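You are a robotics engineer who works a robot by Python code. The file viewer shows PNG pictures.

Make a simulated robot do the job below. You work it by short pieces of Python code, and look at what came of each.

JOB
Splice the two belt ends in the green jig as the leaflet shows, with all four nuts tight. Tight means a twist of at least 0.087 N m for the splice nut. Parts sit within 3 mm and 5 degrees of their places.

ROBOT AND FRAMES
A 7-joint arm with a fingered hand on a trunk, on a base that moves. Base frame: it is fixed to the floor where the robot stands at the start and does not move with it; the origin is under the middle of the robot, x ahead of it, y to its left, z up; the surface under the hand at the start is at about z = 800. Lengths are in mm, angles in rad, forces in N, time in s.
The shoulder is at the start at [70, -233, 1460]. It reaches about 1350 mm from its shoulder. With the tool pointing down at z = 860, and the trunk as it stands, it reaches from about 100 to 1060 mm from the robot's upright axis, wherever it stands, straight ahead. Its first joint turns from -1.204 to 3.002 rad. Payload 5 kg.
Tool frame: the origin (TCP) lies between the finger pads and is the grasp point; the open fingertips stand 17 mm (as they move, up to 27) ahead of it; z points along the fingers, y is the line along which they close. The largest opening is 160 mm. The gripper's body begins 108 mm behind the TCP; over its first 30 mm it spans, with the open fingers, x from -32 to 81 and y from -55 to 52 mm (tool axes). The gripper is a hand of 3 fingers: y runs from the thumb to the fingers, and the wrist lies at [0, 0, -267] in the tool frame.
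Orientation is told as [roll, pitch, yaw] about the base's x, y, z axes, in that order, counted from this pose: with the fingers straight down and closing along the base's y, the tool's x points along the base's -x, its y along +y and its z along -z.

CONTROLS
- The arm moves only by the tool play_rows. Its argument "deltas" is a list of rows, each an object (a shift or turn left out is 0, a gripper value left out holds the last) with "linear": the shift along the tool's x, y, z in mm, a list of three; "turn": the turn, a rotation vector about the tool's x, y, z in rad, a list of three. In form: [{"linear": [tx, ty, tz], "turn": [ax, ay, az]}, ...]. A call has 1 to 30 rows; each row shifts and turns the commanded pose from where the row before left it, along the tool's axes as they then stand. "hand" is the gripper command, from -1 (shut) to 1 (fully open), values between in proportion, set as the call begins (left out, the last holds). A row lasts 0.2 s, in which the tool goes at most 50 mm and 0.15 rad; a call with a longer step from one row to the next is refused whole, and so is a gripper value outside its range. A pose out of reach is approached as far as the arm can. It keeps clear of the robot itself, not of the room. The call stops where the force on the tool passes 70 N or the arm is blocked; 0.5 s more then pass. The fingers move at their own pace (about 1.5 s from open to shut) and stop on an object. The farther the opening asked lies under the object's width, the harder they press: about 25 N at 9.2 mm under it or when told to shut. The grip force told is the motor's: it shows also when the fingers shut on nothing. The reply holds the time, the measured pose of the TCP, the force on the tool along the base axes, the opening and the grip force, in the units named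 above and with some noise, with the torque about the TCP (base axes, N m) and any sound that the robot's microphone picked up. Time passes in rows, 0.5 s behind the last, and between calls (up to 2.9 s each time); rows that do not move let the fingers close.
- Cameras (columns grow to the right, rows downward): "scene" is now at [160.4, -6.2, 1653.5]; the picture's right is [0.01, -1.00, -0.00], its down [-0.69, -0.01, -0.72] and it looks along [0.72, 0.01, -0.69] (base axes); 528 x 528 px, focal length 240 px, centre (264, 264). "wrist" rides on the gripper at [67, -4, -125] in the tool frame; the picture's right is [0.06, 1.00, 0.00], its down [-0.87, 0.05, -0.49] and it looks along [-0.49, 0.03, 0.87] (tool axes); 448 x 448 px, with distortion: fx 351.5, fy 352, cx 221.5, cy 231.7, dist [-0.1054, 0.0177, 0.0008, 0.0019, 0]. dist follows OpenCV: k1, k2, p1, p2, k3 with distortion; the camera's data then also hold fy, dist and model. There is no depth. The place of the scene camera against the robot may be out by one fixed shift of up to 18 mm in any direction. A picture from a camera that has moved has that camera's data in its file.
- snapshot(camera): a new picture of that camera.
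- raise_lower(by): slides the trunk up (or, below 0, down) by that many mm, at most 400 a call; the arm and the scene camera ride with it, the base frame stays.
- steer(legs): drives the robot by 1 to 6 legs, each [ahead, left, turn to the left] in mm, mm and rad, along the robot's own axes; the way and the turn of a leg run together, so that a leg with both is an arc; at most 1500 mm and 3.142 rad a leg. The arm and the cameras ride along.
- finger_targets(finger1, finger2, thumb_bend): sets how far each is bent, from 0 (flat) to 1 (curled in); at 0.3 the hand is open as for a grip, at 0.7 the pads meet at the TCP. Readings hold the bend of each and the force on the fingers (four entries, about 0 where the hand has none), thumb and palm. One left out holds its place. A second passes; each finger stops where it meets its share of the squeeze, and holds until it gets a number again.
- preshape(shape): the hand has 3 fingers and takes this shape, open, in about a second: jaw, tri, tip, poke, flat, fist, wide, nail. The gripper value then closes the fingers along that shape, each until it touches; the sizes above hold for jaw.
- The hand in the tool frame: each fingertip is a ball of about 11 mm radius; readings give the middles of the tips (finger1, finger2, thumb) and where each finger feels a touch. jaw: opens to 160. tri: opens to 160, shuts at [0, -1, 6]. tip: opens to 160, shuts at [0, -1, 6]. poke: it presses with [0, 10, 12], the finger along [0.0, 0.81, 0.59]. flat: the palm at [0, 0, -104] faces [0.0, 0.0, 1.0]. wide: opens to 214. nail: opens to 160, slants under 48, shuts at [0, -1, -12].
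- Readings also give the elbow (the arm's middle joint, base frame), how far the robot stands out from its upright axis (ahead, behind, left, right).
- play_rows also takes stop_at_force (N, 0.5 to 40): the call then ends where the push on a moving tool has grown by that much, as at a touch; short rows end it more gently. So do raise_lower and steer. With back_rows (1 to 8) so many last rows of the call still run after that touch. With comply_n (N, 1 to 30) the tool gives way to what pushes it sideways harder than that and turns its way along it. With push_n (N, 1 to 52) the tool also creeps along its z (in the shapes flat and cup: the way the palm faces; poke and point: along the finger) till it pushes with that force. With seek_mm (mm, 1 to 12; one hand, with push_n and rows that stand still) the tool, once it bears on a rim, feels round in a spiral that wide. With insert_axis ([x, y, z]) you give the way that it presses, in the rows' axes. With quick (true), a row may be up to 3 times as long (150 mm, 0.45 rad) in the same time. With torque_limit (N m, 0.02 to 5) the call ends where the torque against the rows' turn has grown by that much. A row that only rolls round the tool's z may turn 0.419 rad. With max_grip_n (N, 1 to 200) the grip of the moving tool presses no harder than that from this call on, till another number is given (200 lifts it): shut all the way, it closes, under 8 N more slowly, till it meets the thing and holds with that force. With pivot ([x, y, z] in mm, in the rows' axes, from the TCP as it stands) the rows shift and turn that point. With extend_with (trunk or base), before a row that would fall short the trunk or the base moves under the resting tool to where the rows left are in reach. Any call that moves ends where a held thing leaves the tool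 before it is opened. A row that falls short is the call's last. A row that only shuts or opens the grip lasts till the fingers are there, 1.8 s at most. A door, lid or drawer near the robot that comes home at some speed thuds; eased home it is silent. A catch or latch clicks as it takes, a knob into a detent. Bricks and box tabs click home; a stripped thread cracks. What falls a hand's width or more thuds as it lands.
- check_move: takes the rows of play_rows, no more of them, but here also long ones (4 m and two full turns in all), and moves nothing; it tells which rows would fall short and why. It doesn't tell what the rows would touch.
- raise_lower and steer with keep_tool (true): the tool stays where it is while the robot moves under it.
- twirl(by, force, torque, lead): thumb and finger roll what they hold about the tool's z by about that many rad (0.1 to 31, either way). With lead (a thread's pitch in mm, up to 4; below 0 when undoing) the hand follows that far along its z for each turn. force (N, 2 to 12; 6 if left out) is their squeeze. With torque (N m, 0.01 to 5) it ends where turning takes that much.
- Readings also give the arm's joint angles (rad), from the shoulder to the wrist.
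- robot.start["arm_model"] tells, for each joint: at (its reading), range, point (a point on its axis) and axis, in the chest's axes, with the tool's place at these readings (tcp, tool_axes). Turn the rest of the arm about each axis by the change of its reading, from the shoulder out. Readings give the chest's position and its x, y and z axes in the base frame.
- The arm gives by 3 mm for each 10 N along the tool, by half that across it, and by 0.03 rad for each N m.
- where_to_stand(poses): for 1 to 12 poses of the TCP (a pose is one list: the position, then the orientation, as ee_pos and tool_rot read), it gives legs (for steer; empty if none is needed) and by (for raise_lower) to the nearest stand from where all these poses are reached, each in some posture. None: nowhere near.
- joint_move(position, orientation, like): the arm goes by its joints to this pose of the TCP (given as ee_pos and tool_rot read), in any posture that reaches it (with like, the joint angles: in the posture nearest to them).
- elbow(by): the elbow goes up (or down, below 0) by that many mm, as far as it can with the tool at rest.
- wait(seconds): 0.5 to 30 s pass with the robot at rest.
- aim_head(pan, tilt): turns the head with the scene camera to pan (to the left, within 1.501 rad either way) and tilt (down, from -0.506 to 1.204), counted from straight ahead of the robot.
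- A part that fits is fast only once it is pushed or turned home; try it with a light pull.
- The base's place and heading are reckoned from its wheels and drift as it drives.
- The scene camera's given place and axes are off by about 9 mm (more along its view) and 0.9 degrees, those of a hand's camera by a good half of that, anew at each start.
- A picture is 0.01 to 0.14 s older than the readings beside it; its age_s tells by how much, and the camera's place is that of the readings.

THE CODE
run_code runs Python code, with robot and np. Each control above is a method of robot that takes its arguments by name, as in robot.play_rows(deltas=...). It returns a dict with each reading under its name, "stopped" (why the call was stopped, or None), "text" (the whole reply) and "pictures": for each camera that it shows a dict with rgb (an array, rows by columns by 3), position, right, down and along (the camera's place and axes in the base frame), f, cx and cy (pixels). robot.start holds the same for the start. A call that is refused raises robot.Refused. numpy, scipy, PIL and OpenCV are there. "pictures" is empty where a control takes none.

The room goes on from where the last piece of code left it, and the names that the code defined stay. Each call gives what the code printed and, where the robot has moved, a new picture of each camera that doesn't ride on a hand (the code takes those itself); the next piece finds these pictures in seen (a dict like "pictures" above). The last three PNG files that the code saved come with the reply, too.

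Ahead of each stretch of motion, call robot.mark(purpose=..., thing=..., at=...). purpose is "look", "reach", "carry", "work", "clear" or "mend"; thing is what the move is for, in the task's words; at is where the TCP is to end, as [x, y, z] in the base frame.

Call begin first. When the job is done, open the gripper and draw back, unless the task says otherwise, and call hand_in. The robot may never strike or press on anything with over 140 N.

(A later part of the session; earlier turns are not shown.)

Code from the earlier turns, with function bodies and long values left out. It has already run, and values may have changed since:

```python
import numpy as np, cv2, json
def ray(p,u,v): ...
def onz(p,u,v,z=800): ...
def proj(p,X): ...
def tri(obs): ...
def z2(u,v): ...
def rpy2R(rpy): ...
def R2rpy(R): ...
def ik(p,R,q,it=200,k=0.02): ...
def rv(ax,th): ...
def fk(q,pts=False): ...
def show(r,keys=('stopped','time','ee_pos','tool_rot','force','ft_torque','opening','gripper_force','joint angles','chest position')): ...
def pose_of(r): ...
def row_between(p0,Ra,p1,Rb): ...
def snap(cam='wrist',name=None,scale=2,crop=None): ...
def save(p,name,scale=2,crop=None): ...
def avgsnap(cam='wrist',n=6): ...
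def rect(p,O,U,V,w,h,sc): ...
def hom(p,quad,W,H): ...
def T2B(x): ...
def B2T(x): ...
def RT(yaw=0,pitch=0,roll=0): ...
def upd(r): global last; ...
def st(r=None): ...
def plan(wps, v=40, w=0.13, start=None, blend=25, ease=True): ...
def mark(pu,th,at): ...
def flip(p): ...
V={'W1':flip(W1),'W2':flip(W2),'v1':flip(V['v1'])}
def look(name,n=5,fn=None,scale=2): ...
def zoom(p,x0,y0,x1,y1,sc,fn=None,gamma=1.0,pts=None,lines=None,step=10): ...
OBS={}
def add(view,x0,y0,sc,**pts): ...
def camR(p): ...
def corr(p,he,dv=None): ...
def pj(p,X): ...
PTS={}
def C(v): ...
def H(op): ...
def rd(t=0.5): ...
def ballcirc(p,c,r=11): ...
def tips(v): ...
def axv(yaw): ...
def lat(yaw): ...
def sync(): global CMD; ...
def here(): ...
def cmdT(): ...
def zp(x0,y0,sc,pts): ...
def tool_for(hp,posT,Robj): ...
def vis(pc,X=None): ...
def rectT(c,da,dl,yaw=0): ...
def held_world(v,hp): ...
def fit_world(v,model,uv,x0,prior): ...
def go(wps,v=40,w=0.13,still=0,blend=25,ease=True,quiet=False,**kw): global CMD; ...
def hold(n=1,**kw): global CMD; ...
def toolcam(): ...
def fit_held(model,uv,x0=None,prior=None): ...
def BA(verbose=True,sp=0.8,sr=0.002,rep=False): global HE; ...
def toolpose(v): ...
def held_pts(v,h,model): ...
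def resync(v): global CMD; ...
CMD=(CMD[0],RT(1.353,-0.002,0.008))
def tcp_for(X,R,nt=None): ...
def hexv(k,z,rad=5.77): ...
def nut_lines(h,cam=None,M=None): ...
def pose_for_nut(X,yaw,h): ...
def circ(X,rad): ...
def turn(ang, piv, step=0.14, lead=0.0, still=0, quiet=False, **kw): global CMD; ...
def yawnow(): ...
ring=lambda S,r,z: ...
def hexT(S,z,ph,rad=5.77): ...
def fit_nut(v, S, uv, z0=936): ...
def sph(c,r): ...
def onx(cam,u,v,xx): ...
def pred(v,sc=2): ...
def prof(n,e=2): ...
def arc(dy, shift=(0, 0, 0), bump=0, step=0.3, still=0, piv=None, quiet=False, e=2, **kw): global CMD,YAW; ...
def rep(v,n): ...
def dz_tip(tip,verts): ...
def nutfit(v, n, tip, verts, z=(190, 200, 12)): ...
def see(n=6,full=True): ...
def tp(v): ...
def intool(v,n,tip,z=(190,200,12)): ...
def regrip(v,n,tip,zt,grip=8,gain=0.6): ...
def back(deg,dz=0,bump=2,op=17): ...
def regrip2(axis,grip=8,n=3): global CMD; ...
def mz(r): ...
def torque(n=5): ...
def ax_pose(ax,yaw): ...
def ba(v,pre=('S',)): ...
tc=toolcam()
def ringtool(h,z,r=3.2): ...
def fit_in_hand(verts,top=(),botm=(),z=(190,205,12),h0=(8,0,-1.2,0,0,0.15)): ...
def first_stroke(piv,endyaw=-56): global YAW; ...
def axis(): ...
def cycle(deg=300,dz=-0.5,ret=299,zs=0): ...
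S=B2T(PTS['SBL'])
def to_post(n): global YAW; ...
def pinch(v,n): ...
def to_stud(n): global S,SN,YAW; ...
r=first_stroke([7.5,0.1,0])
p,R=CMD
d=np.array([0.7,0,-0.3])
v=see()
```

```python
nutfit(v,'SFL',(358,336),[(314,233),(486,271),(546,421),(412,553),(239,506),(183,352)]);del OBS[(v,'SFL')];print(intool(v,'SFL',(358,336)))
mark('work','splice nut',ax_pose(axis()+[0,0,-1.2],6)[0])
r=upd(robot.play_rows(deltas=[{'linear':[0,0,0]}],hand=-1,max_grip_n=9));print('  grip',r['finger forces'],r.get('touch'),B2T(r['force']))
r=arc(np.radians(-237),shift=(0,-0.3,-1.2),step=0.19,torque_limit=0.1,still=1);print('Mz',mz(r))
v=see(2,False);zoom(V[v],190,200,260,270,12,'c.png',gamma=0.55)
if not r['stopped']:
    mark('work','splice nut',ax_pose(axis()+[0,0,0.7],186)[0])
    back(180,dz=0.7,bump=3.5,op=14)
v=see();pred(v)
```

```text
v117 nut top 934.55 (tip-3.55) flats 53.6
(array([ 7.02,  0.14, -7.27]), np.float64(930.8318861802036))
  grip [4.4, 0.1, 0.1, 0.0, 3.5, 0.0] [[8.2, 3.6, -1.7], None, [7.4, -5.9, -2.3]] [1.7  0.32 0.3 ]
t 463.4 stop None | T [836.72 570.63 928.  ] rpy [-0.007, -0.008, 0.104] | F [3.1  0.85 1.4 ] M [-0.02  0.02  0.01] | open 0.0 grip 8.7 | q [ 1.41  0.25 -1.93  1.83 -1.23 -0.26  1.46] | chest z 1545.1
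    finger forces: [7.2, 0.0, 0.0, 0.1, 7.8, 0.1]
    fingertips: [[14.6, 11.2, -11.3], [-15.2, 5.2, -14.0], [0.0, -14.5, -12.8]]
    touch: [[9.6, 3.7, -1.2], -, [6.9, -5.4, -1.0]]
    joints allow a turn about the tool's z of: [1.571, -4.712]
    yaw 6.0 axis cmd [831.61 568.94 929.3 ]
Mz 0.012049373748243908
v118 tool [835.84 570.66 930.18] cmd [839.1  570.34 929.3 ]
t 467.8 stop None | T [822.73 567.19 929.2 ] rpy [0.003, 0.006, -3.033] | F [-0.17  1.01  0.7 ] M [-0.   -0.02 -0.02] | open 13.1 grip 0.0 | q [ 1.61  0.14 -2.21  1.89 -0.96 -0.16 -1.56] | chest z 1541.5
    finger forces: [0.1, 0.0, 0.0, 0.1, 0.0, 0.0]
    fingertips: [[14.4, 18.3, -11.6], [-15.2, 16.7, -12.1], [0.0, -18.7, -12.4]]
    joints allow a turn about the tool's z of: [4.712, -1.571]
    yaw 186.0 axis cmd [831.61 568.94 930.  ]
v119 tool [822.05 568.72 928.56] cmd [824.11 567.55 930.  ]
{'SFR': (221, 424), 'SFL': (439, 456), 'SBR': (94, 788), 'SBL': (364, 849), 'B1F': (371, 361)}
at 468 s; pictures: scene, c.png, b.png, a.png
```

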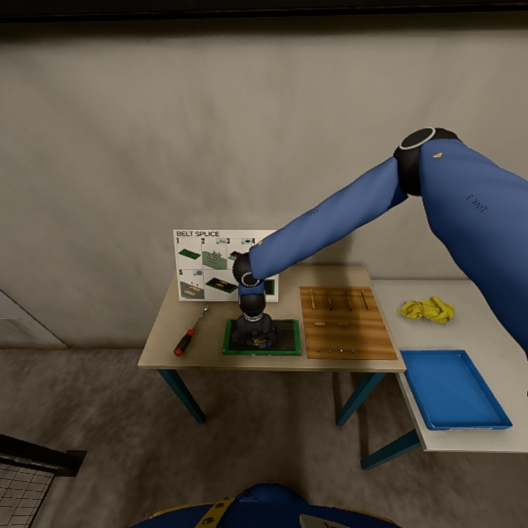

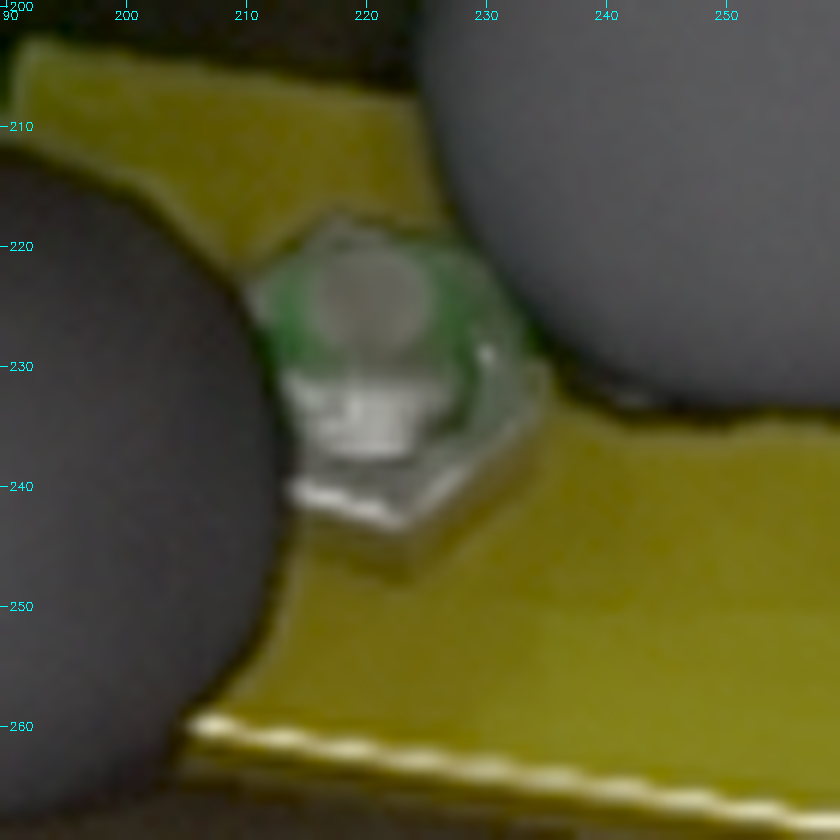

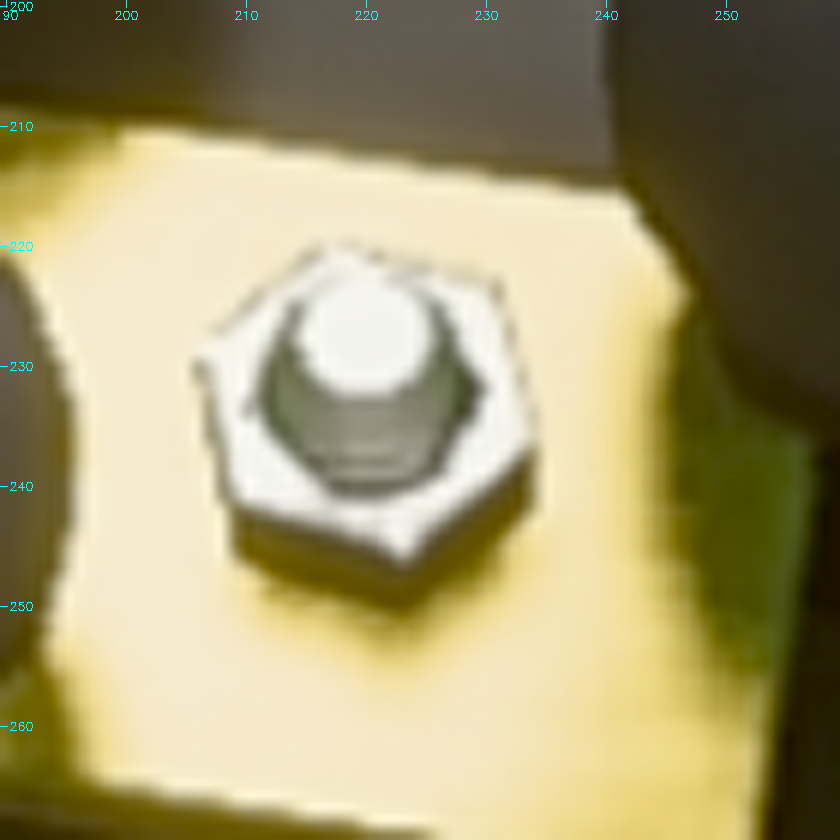

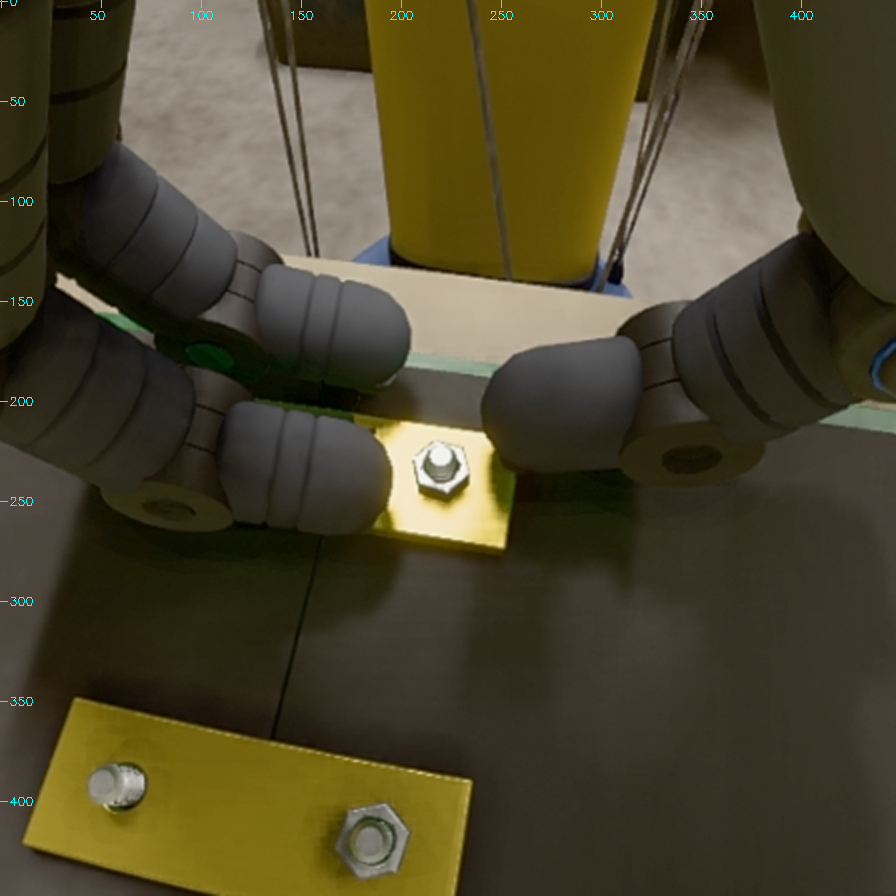

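```python
nutfit(v,'SFL',(364,332),[(333,238),(499,284),(537,447),(408,565),(233,506),(195,360)]);del OBS[(v,'SFL')];print(intool(v,'SFL',(364,332)))
p,R=CMD;d=np.array([0.2,-0.5,-0.9]);mark('work','splice nut',ax_pose(axis(),66)[0])
go((B2T(p+R@d),R),v=10,quiet=True,ease=False)
r=hold(1,hand=-1,max_grip_n=25)
r=arc(np.radians(-120),shift=(0,0,-1.0),step=0.09,torque_limit=0.13,still=2,e=1);print('Mz',mz(r))
torque(2)
v=see(4,False)
```

```text
v119 nut top 933.54 (tip-4.57) flats 52.8
(array([ 8.02, -0.14, -9.5 ]), np.float64(928.5608585649719))
t 469.6 stop None | T [821.5  569.61 932.3 ] rpy [0.005, 0.006, -3.033] | F [-0.21  1.42  1.  ] M [-0.05 -0.02 -0.02] | open 0.0 grip 24.8 | q [ 1.61  0.14 -2.21  1.89 -0.96 -0.16 -1.56] | chest z 1542.0
    mean force: [0.11, 0.29, 0.34]
    finger forces: [15.1, 0.0, 0.0, 0.0, 19.8, 0.0]
    fingertips: [[15.0, 13.3, -10.1], [-15.2, 2.2, -16.7], [-0.3, -11.0, -12.3]]
    touch: [[9.4, 5.9, 0.2], -, [5.1, -4.0, -1.9]]
    joints allow a turn about the tool's z of: [4.712, -1.571]
t 476.4 stop None | T [833.24 577.02 930.8 ] rpy [-0.013, 0.003, 1.158] | F [ 3.88 -2.92  3.5 ] M [-0.    0.06  0.1 ] | open 0.0 grip 25.2 | q [ 1.43  0.23 -1.95  1.83 -1.21 -0.26  0.43] | chest z 1541.2
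    mean force: [2.21, -4.08, 3.42]
    finger forces: [19.3, 0.1, 0.0, 0.1, 27.9, 0.0]
    fingertips: [[14.8, 12.8, -8.8], [-14.4, 1.2, -15.2], [-0.3, -11.0, -12.3]]
    touch: [[9.3, 5.8, -0.1], -, [4.0, -3.9, -2.2]]
    joints allow a turn about the tool's z of: [2.618, -3.665]
    yaw 66.0 axis cmd [831.75 569.46 929.9 ]
Mz 0.06715391376614899
Mz about nut [0.083, 0.069] mean 0.076 F [ 3.22 -2.58  3.25] M [-0.029, 0.048, 0.105] [19.3, 0.0, 0.1, 0.0, 27.9, 0.0] [[9.0, 6.4, 0.3], None, [4.4, -4.0, -2.5]]
v120 tool [833.73 576.45 930.69] cmd [834.3  576.65 929.9 ]
at 477 s; pictures: scene, b.png
```

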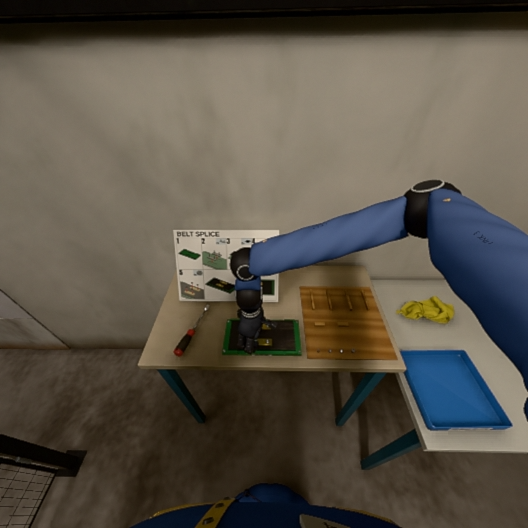

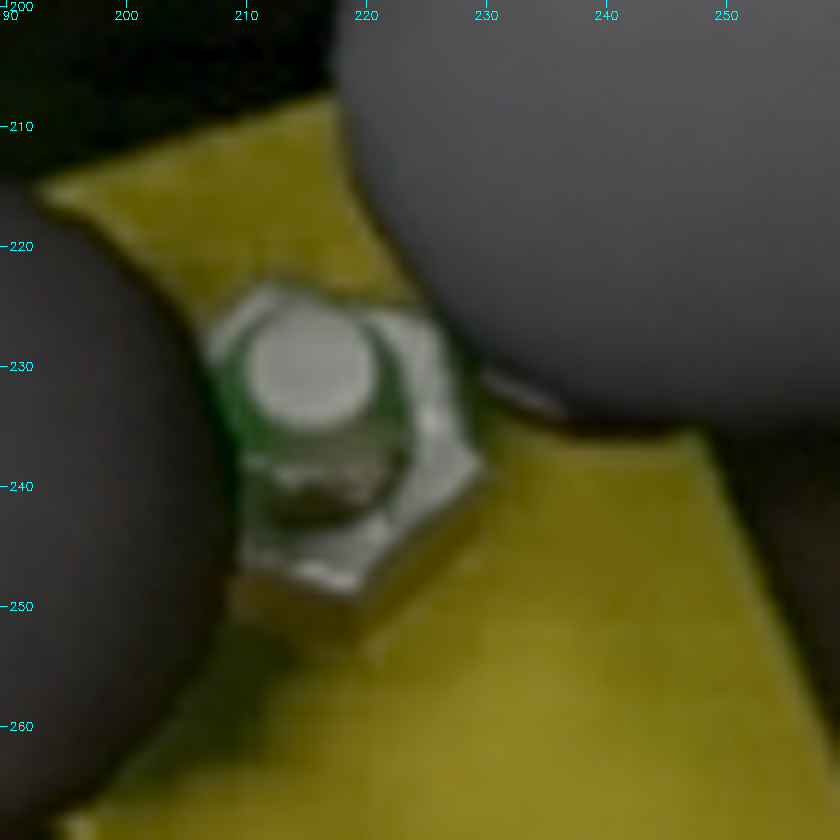

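```python
mark('work','splice nut',ax_pose(axis(),28)[0])
r=arc(np.radians(-38),shift=(0.3,-0.3,0),step=0.05,torque_limit=0.09,still=2,e=1);print('Mz',mz(r))
torque(4)
v=see(4,False)
```

```text
t 481.7 stop None | T [838.24 572.27 931.  ] rpy [-0.008, -0.001, 0.501] | F [ 2.6  -2.65  6.  ] M [-0.02  0.06  0.14] | open 0.0 grip 25.4 | q [ 1.42  0.24 -1.94  1.82 -1.22 -0.25  1.07] | chest z 1544.4
    mean force: [1.88, -3.08, 5.79]
    finger forces: [22.3, 0.0, 0.0, 0.0, 30.9, 0.1]
    fingertips: [[14.8, 12.8, -8.8], [-14.4, 1.2, -15.2], [-0.3, -11.0, -12.3]]
    touch: [[8.6, 6.4, 0.2], -, [4.0, -3.8, -1.8]]
    joints allow a turn about the tool's z of: [1.92, -4.363]
    yaw 28.0 axis cmd [832.05 569.16 929.9 ]
Mz 0.11395928664462518
Mz about nut [0.107, 0.097, 0.097, 0.061] mean 0.091 F [ 2.74 -1.8   6.25] M [0.015, 0.046, 0.112] [21.3, 0.1, 0.0, 0.1, 29.8, 0.0] [[8.7, 5.9, -0.1], None, [4.3, -3.5, -2.1]]
v121 tool [837.39 572.81 930.55] cmd [838.48 573.26 929.9 ]
at 484 s; pictures: scene, b.png
```

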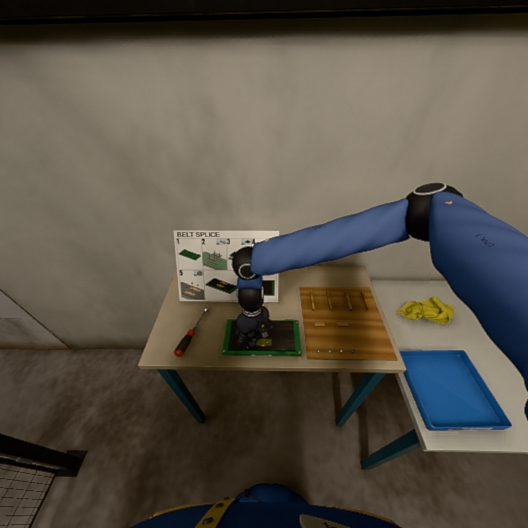

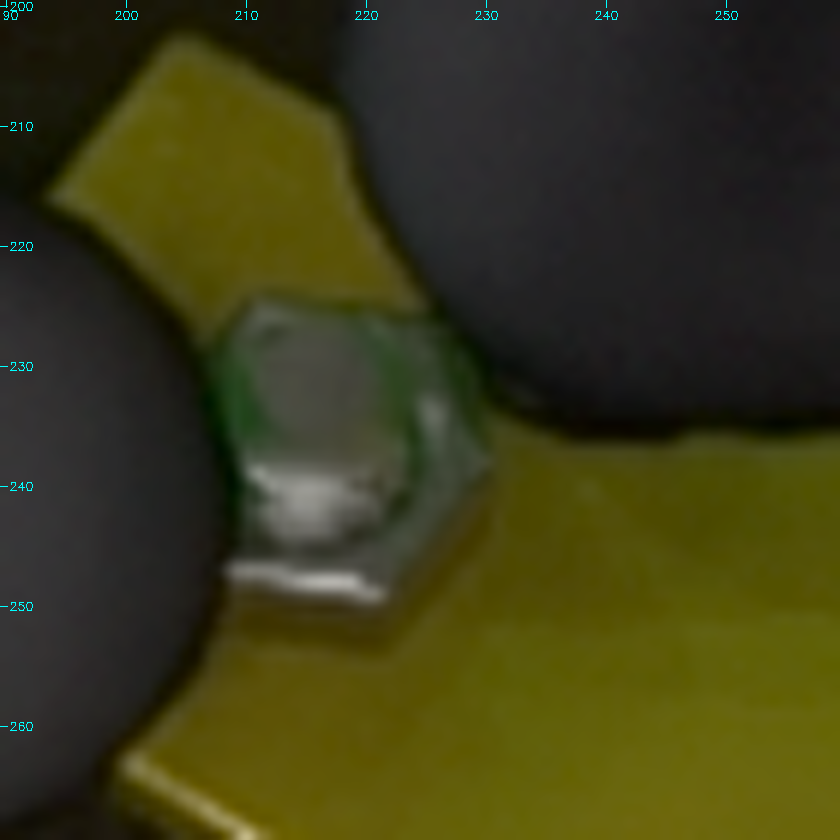

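```python
mark('work','splice nut',ax_pose(axis(),9)[0])
r=arc(np.radians(-19),shift=(0.2,-0.2,0.3),step=0.04,torque_limit=0.08,still=2,e=1);print('Mz',mz(r))
torque(4)
v=see(4,False)
```

```text
t 487.4 stop None | T [838.25 569.39 931.3 ] rpy [-0.007, -0.008, 0.164] | F [ 2.69 -0.91  3.5 ] M [0.01 0.06 0.2 ] | open 0.0 grip 25.6 | q [ 1.4   0.26 -1.91  1.83 -1.25 -0.28  1.4 ] | chest z 1544.1
    mean force: [2.54, -2.43, 3.46]
    finger forces: [24.8, 0.0, 0.0, 0.0, 33.2, 0.1]
    fingertips: [[14.8, 12.8, -8.8], [-14.4, 1.2, -15.2], [-0.3, -11.0, -12.3]]
    touch: [[9.3, 6.5, 0.2], -, [4.0, -4.6, -2.0]]
    joints allow a turn about the tool's z of: [1.571, -4.538]
    yaw 9.0 axis cmd [832.25 568.96 930.2 ]
Mz 0.18386668167849998
Mz about nut [0.174, 0.162, 0.146, 0.105] mean 0.147 F [ 2.99 -1.36  3.83] M [0.026, 0.031, 0.162] [23.5, 0.1, 0.1, 0.0, 31.7, 0.0] [[9.4, 7.0, 0.0], None, [4.3, -4.1, -1.6]]
v122 tool [838.68 570.63 930.98] cmd [839.66 570.74 930.2 ]
at 489 s; pictures: scene, b.png
```

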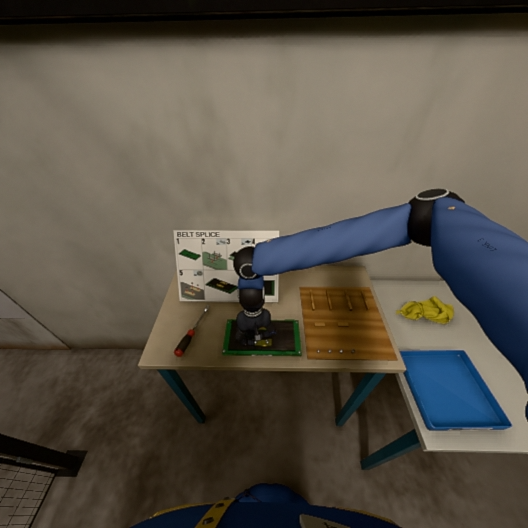

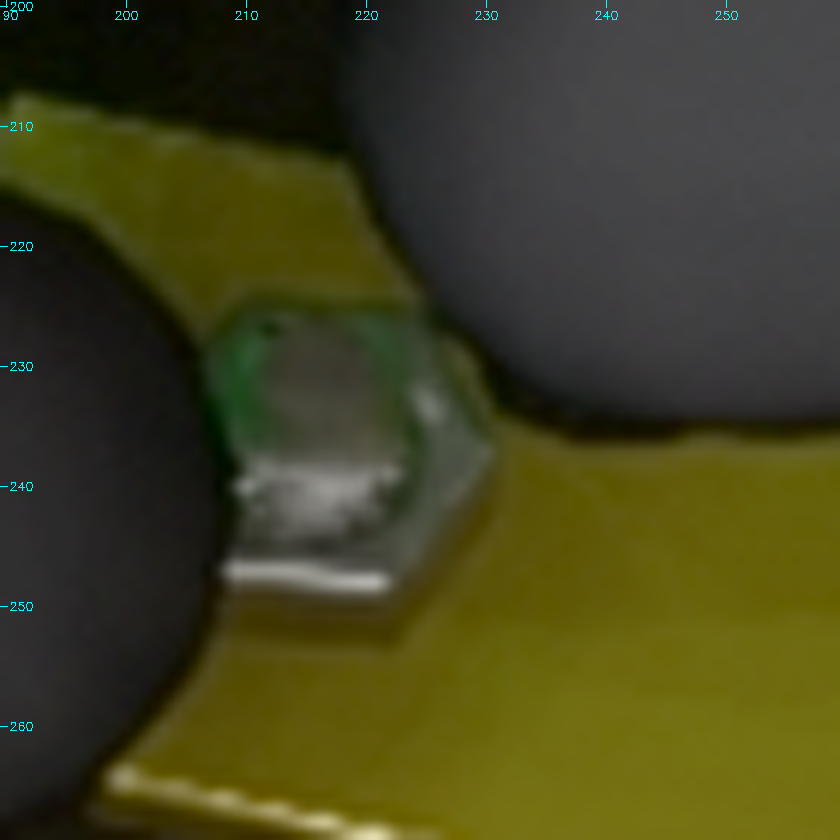

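```python
v=to_post('n4')
```

```text
t 491.2 stop None | T [838.35 569.43 931.2 ] rpy [-0.008, -0.011, 0.163] | F [ 0.35 -0.08  0.  ] M [-0.02 -0.01  0.  ] | open 16.6 grip 0.1 | q [ 1.39  0.26 -1.91  1.83 -1.25 -0.28  1.4 ] | chest z 1544.1
    mean force: [0.25, -0.28, 0.27]
    finger forces: [0.0, 0.0, 0.1, 0.0, 0.1, 0.1]
    fingertips: [[15.0, 19.4, -11.0], [-15.7, 18.1, -12.2], [0.0, -21.0, -12.9]]
    joints allow a turn about the tool's z of: [1.571, -4.538]
t 495.3 stop None | T [803.25 235.46 932.2 ] rpy [-0.004, 0.003, 2.203] | F [-0.08  0.5   0.2 ] M [ 0.04 -0.01 -0.02] | open 16.4 grip 0.1 | q [ 1.55  0.84 -2.15  2.09 -1.04 -0.31 -1.03] | chest z 1538.0
    finger forces: [0.1, 0.1, 0.1, 0.0, 0.1, 0.0]
    fingertips: [[15.4, 19.4, -10.9], [-15.8, 18.6, -11.8], [0.0, -21.0, -12.9]]
    joints allow a turn about the tool's z of: [4.014, -1.92]
v123 tool [804.13 235.87 931.71] cmd [804.49 234.9  930.  ]
at 495 s; pictures: scene, a.png, b.png
```

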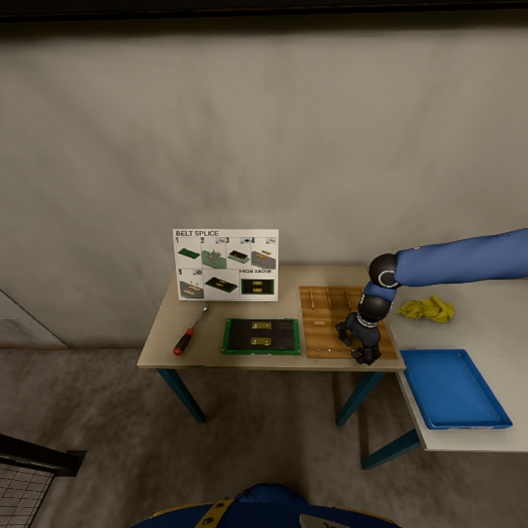

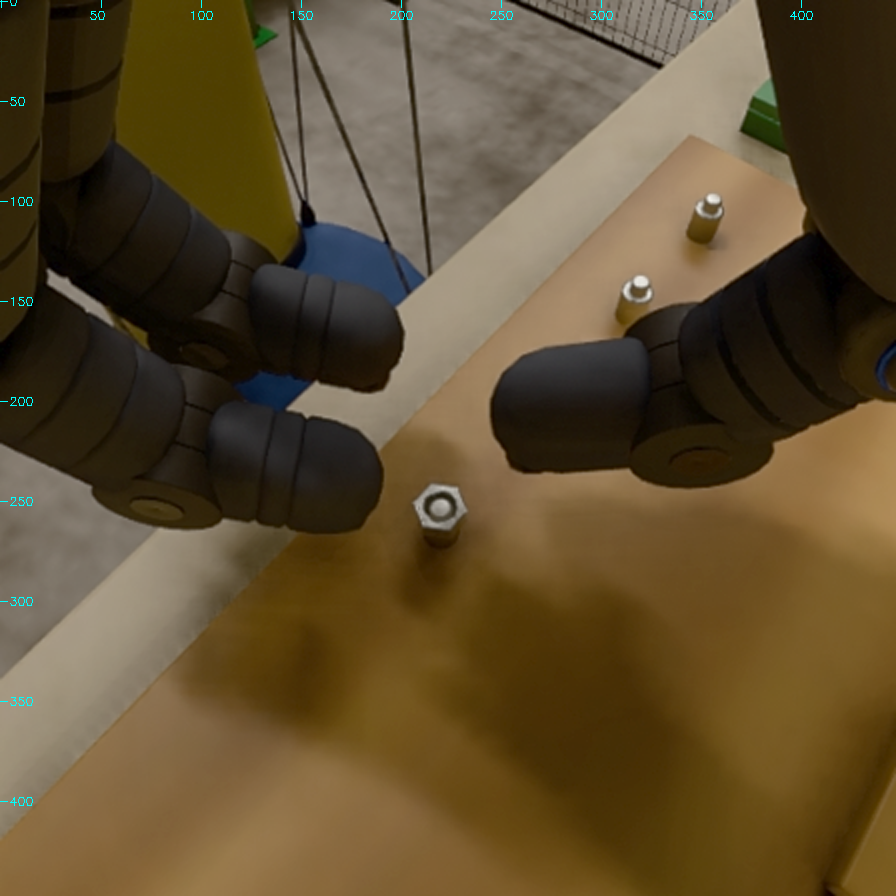

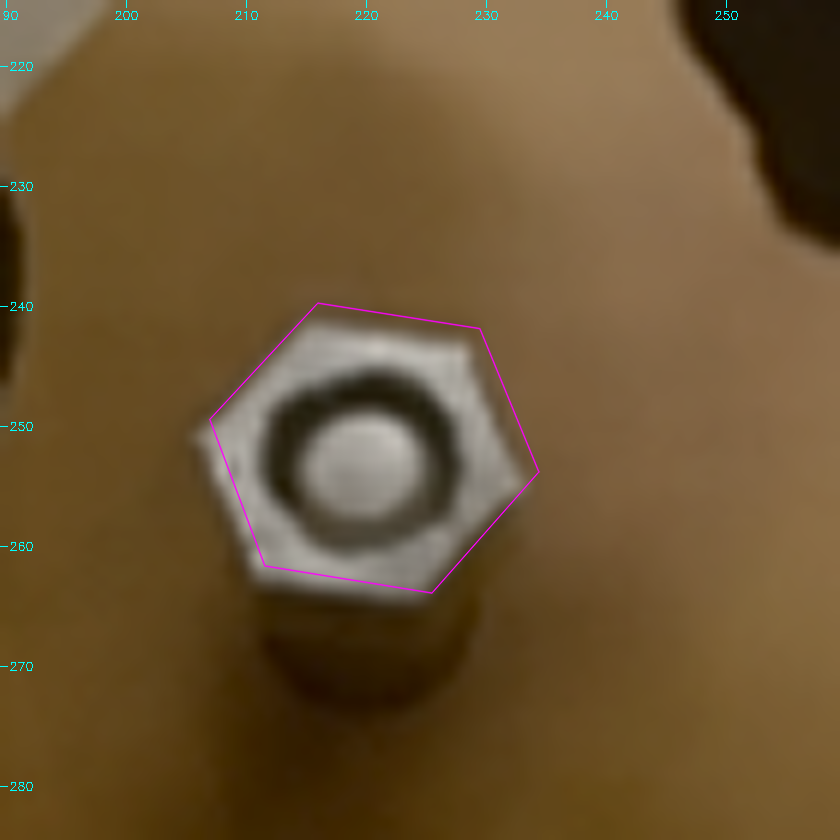

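```python
add(v,190,215,12,n4=(362,462));add(v,0,0,2,bdFL=(690,134))
ba(v,('n',));rep(v,'n4');resync(v)
N=B2T(PTS['n4'])
tg=ax_pose(np.array([N[0]-0.3,N[1]+0.5,916.6]),126)
mark('reach','splice nut',tg[0])
go([(tg[0]+[0,0,7],tg[1]),tg],v=20,blend=3,still=1,hand=H(15))
v=see()
```

```text
v123 dv [-0.06  0.56  0.11] [ 0.3  0.  -0.3] []
n1 [808.56 348.57 920.26]; n2 [808.84 308.66 920.48]; n3 [809.13 268.86 920.17]; n4 [809.45 229.06 920.17]

tool [804.08 236.48 931.84] [-0.005, 0.004, 2.202] cmd [804.49 234.9  930.  ] n4 in tool [ 9.11  0.11 11.7 ]
cmd [804.49 234.9  930.  ] [0.0, 0.0, 2.199] seen [804.08 236.48 931.84] [-0.005, 0.004, 2.202]
t 496.2 stop None | T [801.73 232.96 915.3 ] rpy [-0.004, 0.003, 2.201] | F [-0.19 -0.07  0.7 ] M [ 0.    0.02 -0.01] | open 15.9 grip 0.1 | q [ 1.52  0.84 -2.16  2.07 -1.02 -0.32 -1.05] | chest z 1538.0
    finger forces: [0.0, 0.0, 0.1, 0.1, 0.0, 0.0]
    fingertips: [[15.7, 17.9, -11.8], [-15.1, 17.3, -12.2], [0.2, -19.9, -12.2]]
    joints allow a turn about the tool's z of: [4.014, -1.92]
v124 tool [803.05 234.64 915.52] cmd [804.2  235.36 916.6 ]
at 496 s; pictures: scene, b.png, a.png
```

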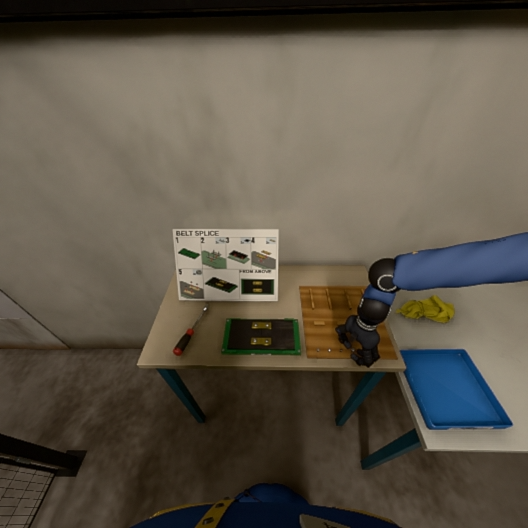

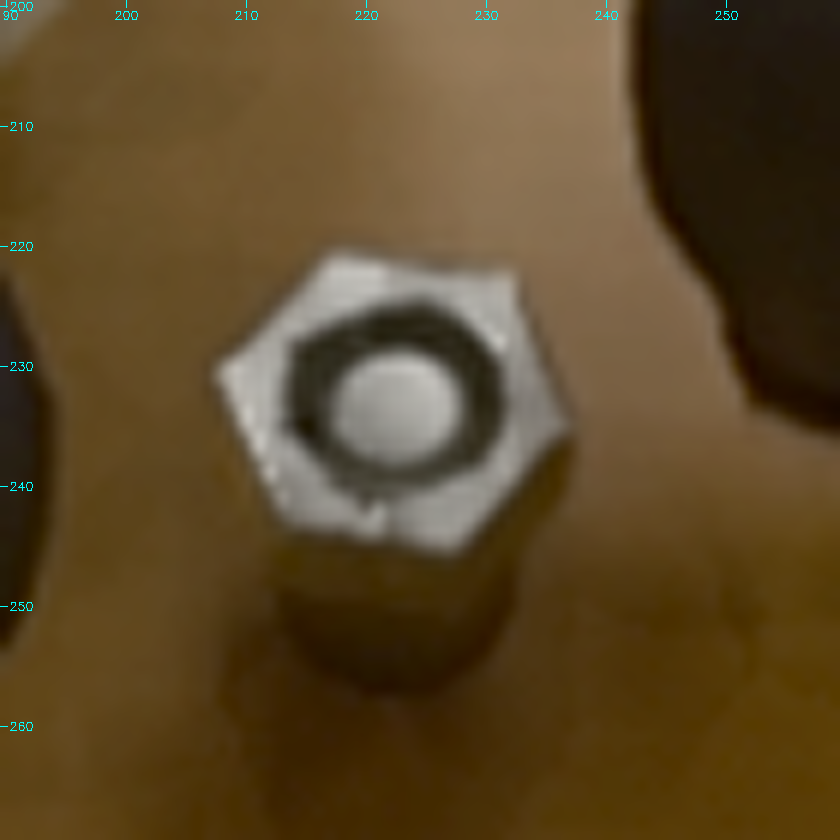

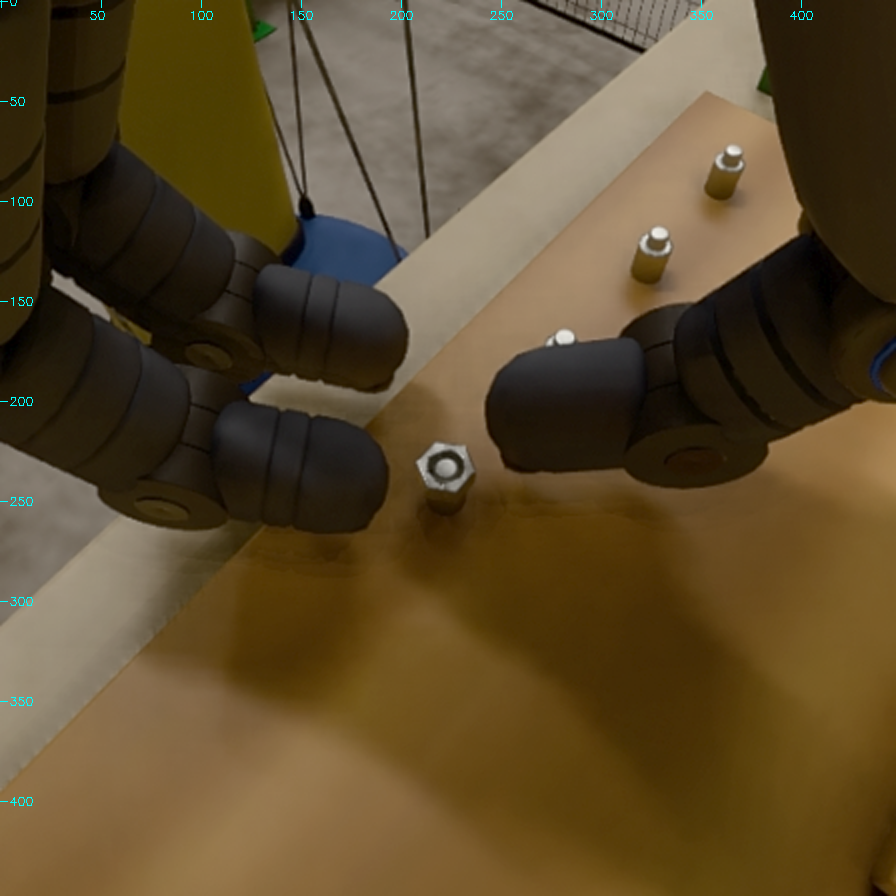

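```python
add(v,190,200,12,n4=(395,400));add(v,0,0,2,bdFL=(707,90))
ba(v,('n',));rep(v,'n4')
v=pinch(v,'n4')
```

```text
v124 dv [0.81 0.08 0.01] [ 0.5 -0.5  0.2] []
n1 [808.53 348.57 920.26]; n2 [808.8  308.65 920.5 ]; n3 [809.09 268.85 920.19]; n4 [809.39 229.05 920.19]

tool [803.91 234.77 915.53] [-0.006, 0.003, 2.202] cmd [804.2  235.36 916.6 ] n4 in tool [ 7.87 -1.07 -4.64]
[ 0.16 -0.39 -0.59]
t 497.9 stop None | T [803.67 233.48 915.6 ] rpy [-0.004, 0.003, 2.201] | F [-0.14  0.37  1.1 ] M [-0.    0.01  0.02] | open 0.9 grip 7.4 | q [ 1.52  0.84 -2.15  2.07 -1.02 -0.32 -1.05] | chest z 1538.0
    mean force: [-0.13, -0.02, 0.33]
    finger forces: [4.1, 0.1, 0.1, 0.0, 3.9, 0.0]
    fingertips: [[15.0, 11.3, -11.0], [-15.4, 7.0, -12.6], [0.0, -13.4, -12.9]]
    touch: [[8.2, 4.6, -1.4], -, [7.6, -5.5, -2.9]]
    joints allow a turn about the tool's z of: [4.014, -1.92]
v125 tool [805.7  235.14 917.31] cmd [804.61 235.46 917.19]
at 498 s; pictures: scene, b.png
```

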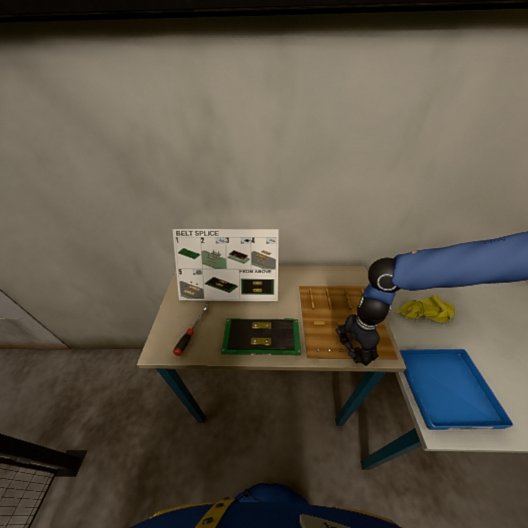

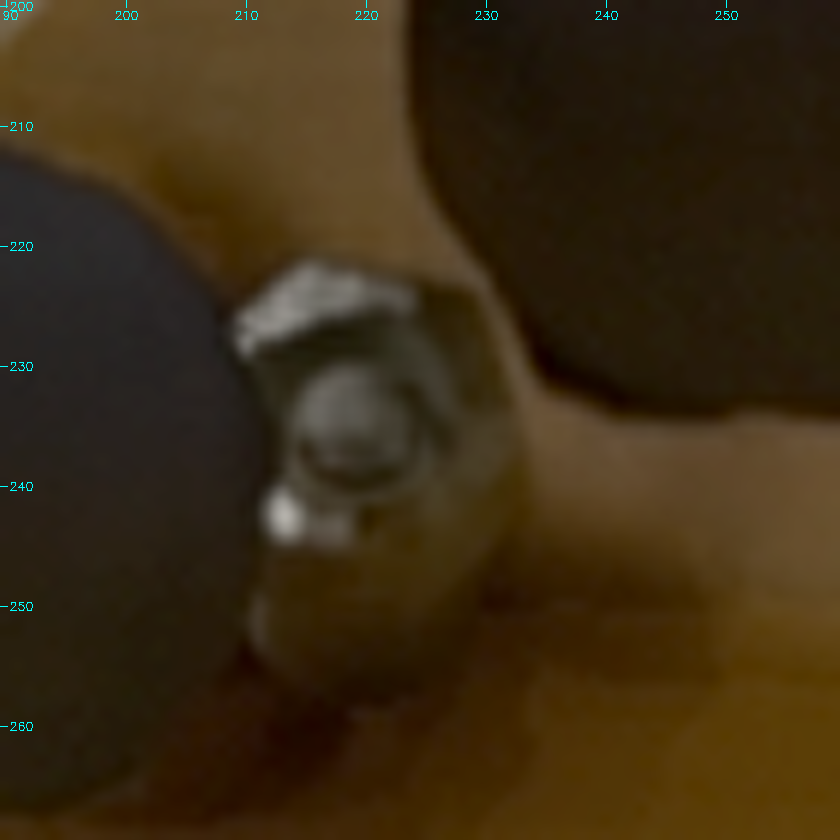

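```python
v=to_stud('SBR')
```

```text
t 503.0 stop None | T [889.22 520.84 943.8 ] rpy [0.01, 0.002, -1.986] | F [ 0.27 -0.43  0.5 ] M [-0.01 -0.03  0.  ] | open 0.0 grip 6.9 | q [ 1.64  0.25 -2.18  1.84 -0.98 -0.09 -2.75] | chest z 1527.0
    finger forces: [4.8, 0.0, 0.0, 0.0, 4.6, 0.0]
    fingertips: [[15.5, 11.5, -11.1], [-15.4, 7.0, -12.6], [0.5, -12.6, -11.6]]
    touch: [[10.1, 3.6, -0.9], -, [6.5, -6.4, -1.2]]
    joints allow a turn about the tool's z of: [5.934, -0.349]
v126 tool [888.36 521.49 943.46] cmd [891.7  521.02 944.5 ]
{'SFR': (703, 395), 'SFL': (810, 565), 'SBR': (427, 491), 'SBL': (507, 695), 'B1F': (832, 463), 'B1B': (335, 656), 'sF': (577, 135), 'sB': (215, 231)}
at 503 s; pictures: scene, a.png, b.png
```

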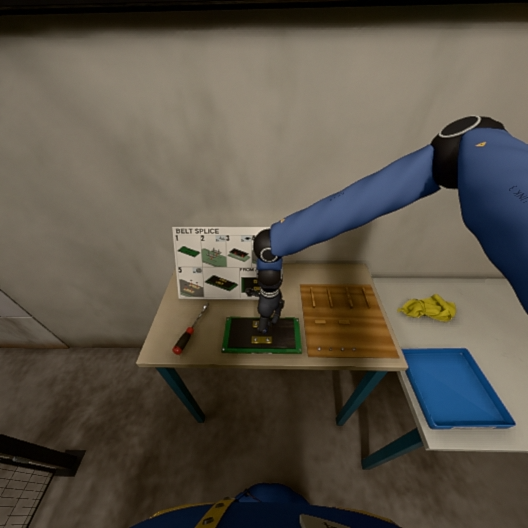

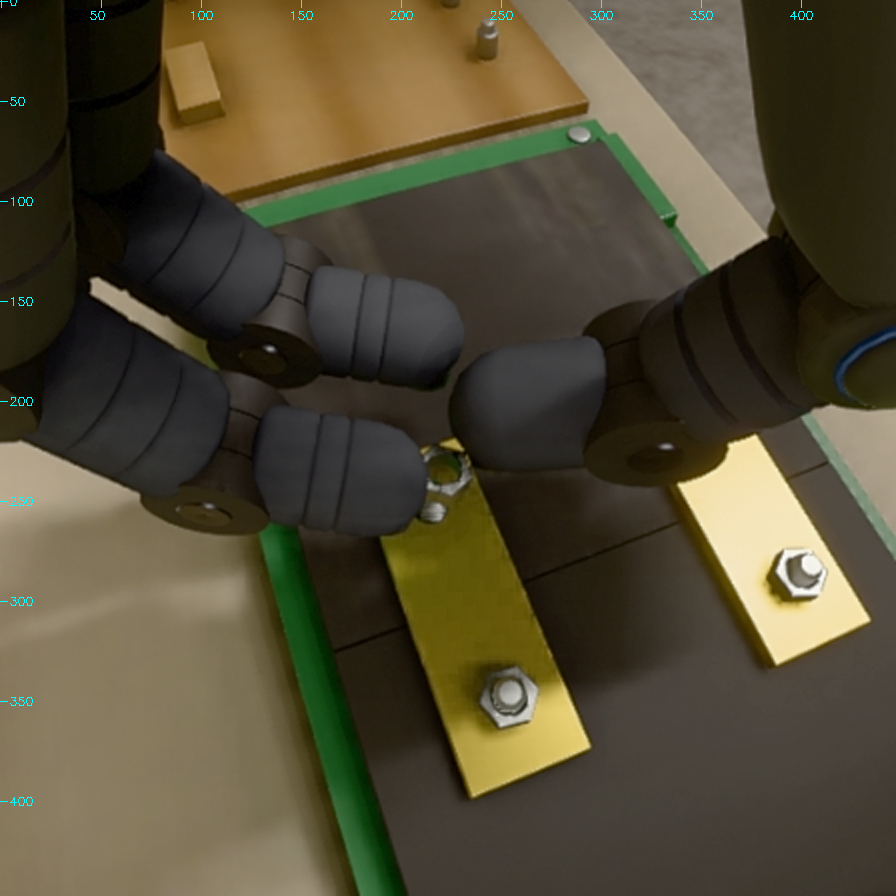

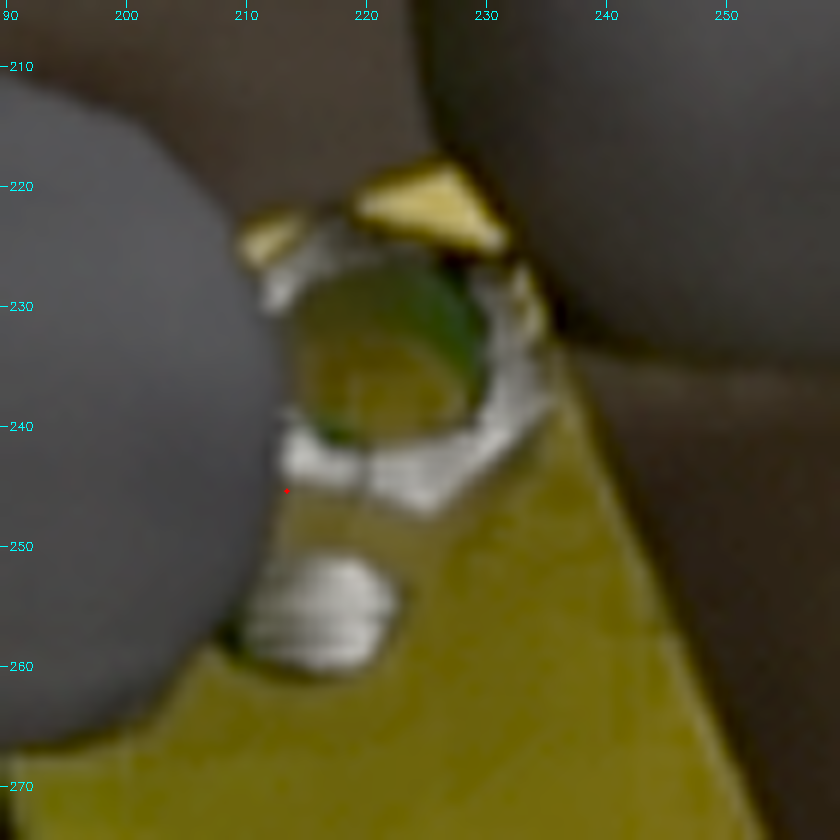

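```python
add(v,0,0,2,SBL=(509,692),SFL=(811,564),sF=(579,134),B1B=(335,651),B1F=(829,463))
ba(v);rep(v,'SBR');c=C(v)
h4,b4=fit_in_hand([(335,205),(552,400),(430,520)],top=[(488,350),(468,415),(395,447),(330,435),(380,262),(440,272),(305,300)],botm=[(305,345),(365,328),(425,345),(462,395)],h0=(8,0,-1.4,0,0,0.15))
zoom(V[v],190,205,260,275,12,'c.png',gamma=0.55,lines=nut_lines(h4)+[pj(c,ring(S,3,928.2)),pj(c,ring(S,1.9,S[2]))])
P0,Rr=toolpose(v);x=Rr.T@(PTS['SBR']-P0);d=x-b4;d[1]+=0.15;d[2]-=1.5;print(d)
p,R=CMD
mark('carry','splice nut',B2T(p+R@(d+[0,0,6.5])))
go([(B2T(p+R@(d*[1,1,0.4])),R),(B2T(p+R@d),R)],v=8,blend=0.8,still=1)
v=see();pred(v)
P0,Rr=tp(v);gap=P0[2]-b4[2]-S[2];print('gap',gap)
zoom(V[v],190,205,260,275,12,'b.png',gamma=0.45,pts=pj(tc,np.array([b4+[0,0,gap]])))
```

```text
v126 dv [ 0.57  0.31 -0.11] [1.3 2.6 3.1] [('B1F', [1.4, -0.2])]
SBL [894.2  570.1  937.64]; SBR [894.23 528.2  937.75]; SFL [830.28 569.64 938.09]; SFR [830.39 527.94 937.59]

tool [888.8  521.88 943.32] [0.007, 0.002, -1.985] cmd [891.7  521.02 944.5 ] SBR in tool [7.95 2.38 5.6 ]
nut [ 7.99 -0.43 -1.3 ] rot deg [-5.83 -0.56 10.52] bottom [ 7.94 -0.18  1.19] rms 0.2653956190292526
[0.01 2.71 2.91]
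t 503.4 stop None | T [893.1  518.77 940.6 ] rpy [0.01, 0.002, -1.988] | F [ 0.56  0.21 -0.3 ] M [ 0.    0.   -0.01] | open 0.0 grip 7.2 | q [ 1.64  0.25 -2.18  1.83 -0.98 -0.09 -2.76] | chest z 1527.0
    finger forces: [4.7, 0.0, 0.0, 0.0, 4.7, 0.0]
    fingertips: [[15.5, 11.5, -11.1], [-15.4, 7.0, -12.6], [0.5, -12.6, -11.6]]
    touch: [[9.3, 4.6, -1.1], -, [6.8, -6.2, -1.1]]
    joints allow a turn about the tool's z of: [5.934, -0.349]
v127 tool [892.57 522.24 940.67] cmd [894.17 519.93 941.59]
{'SFR': (721, 380), 'SFL': (832, 549), 'SBR': (446, 475), 'SBL': (529, 680), 'B1F': (849, 450), 'B1B': (352, 641), 'sF': (589, 123), 'sB': (226, 218)}
gap 1.743312189866856
at 503 s; pictures: scene, c.png, a.png, b.png
```

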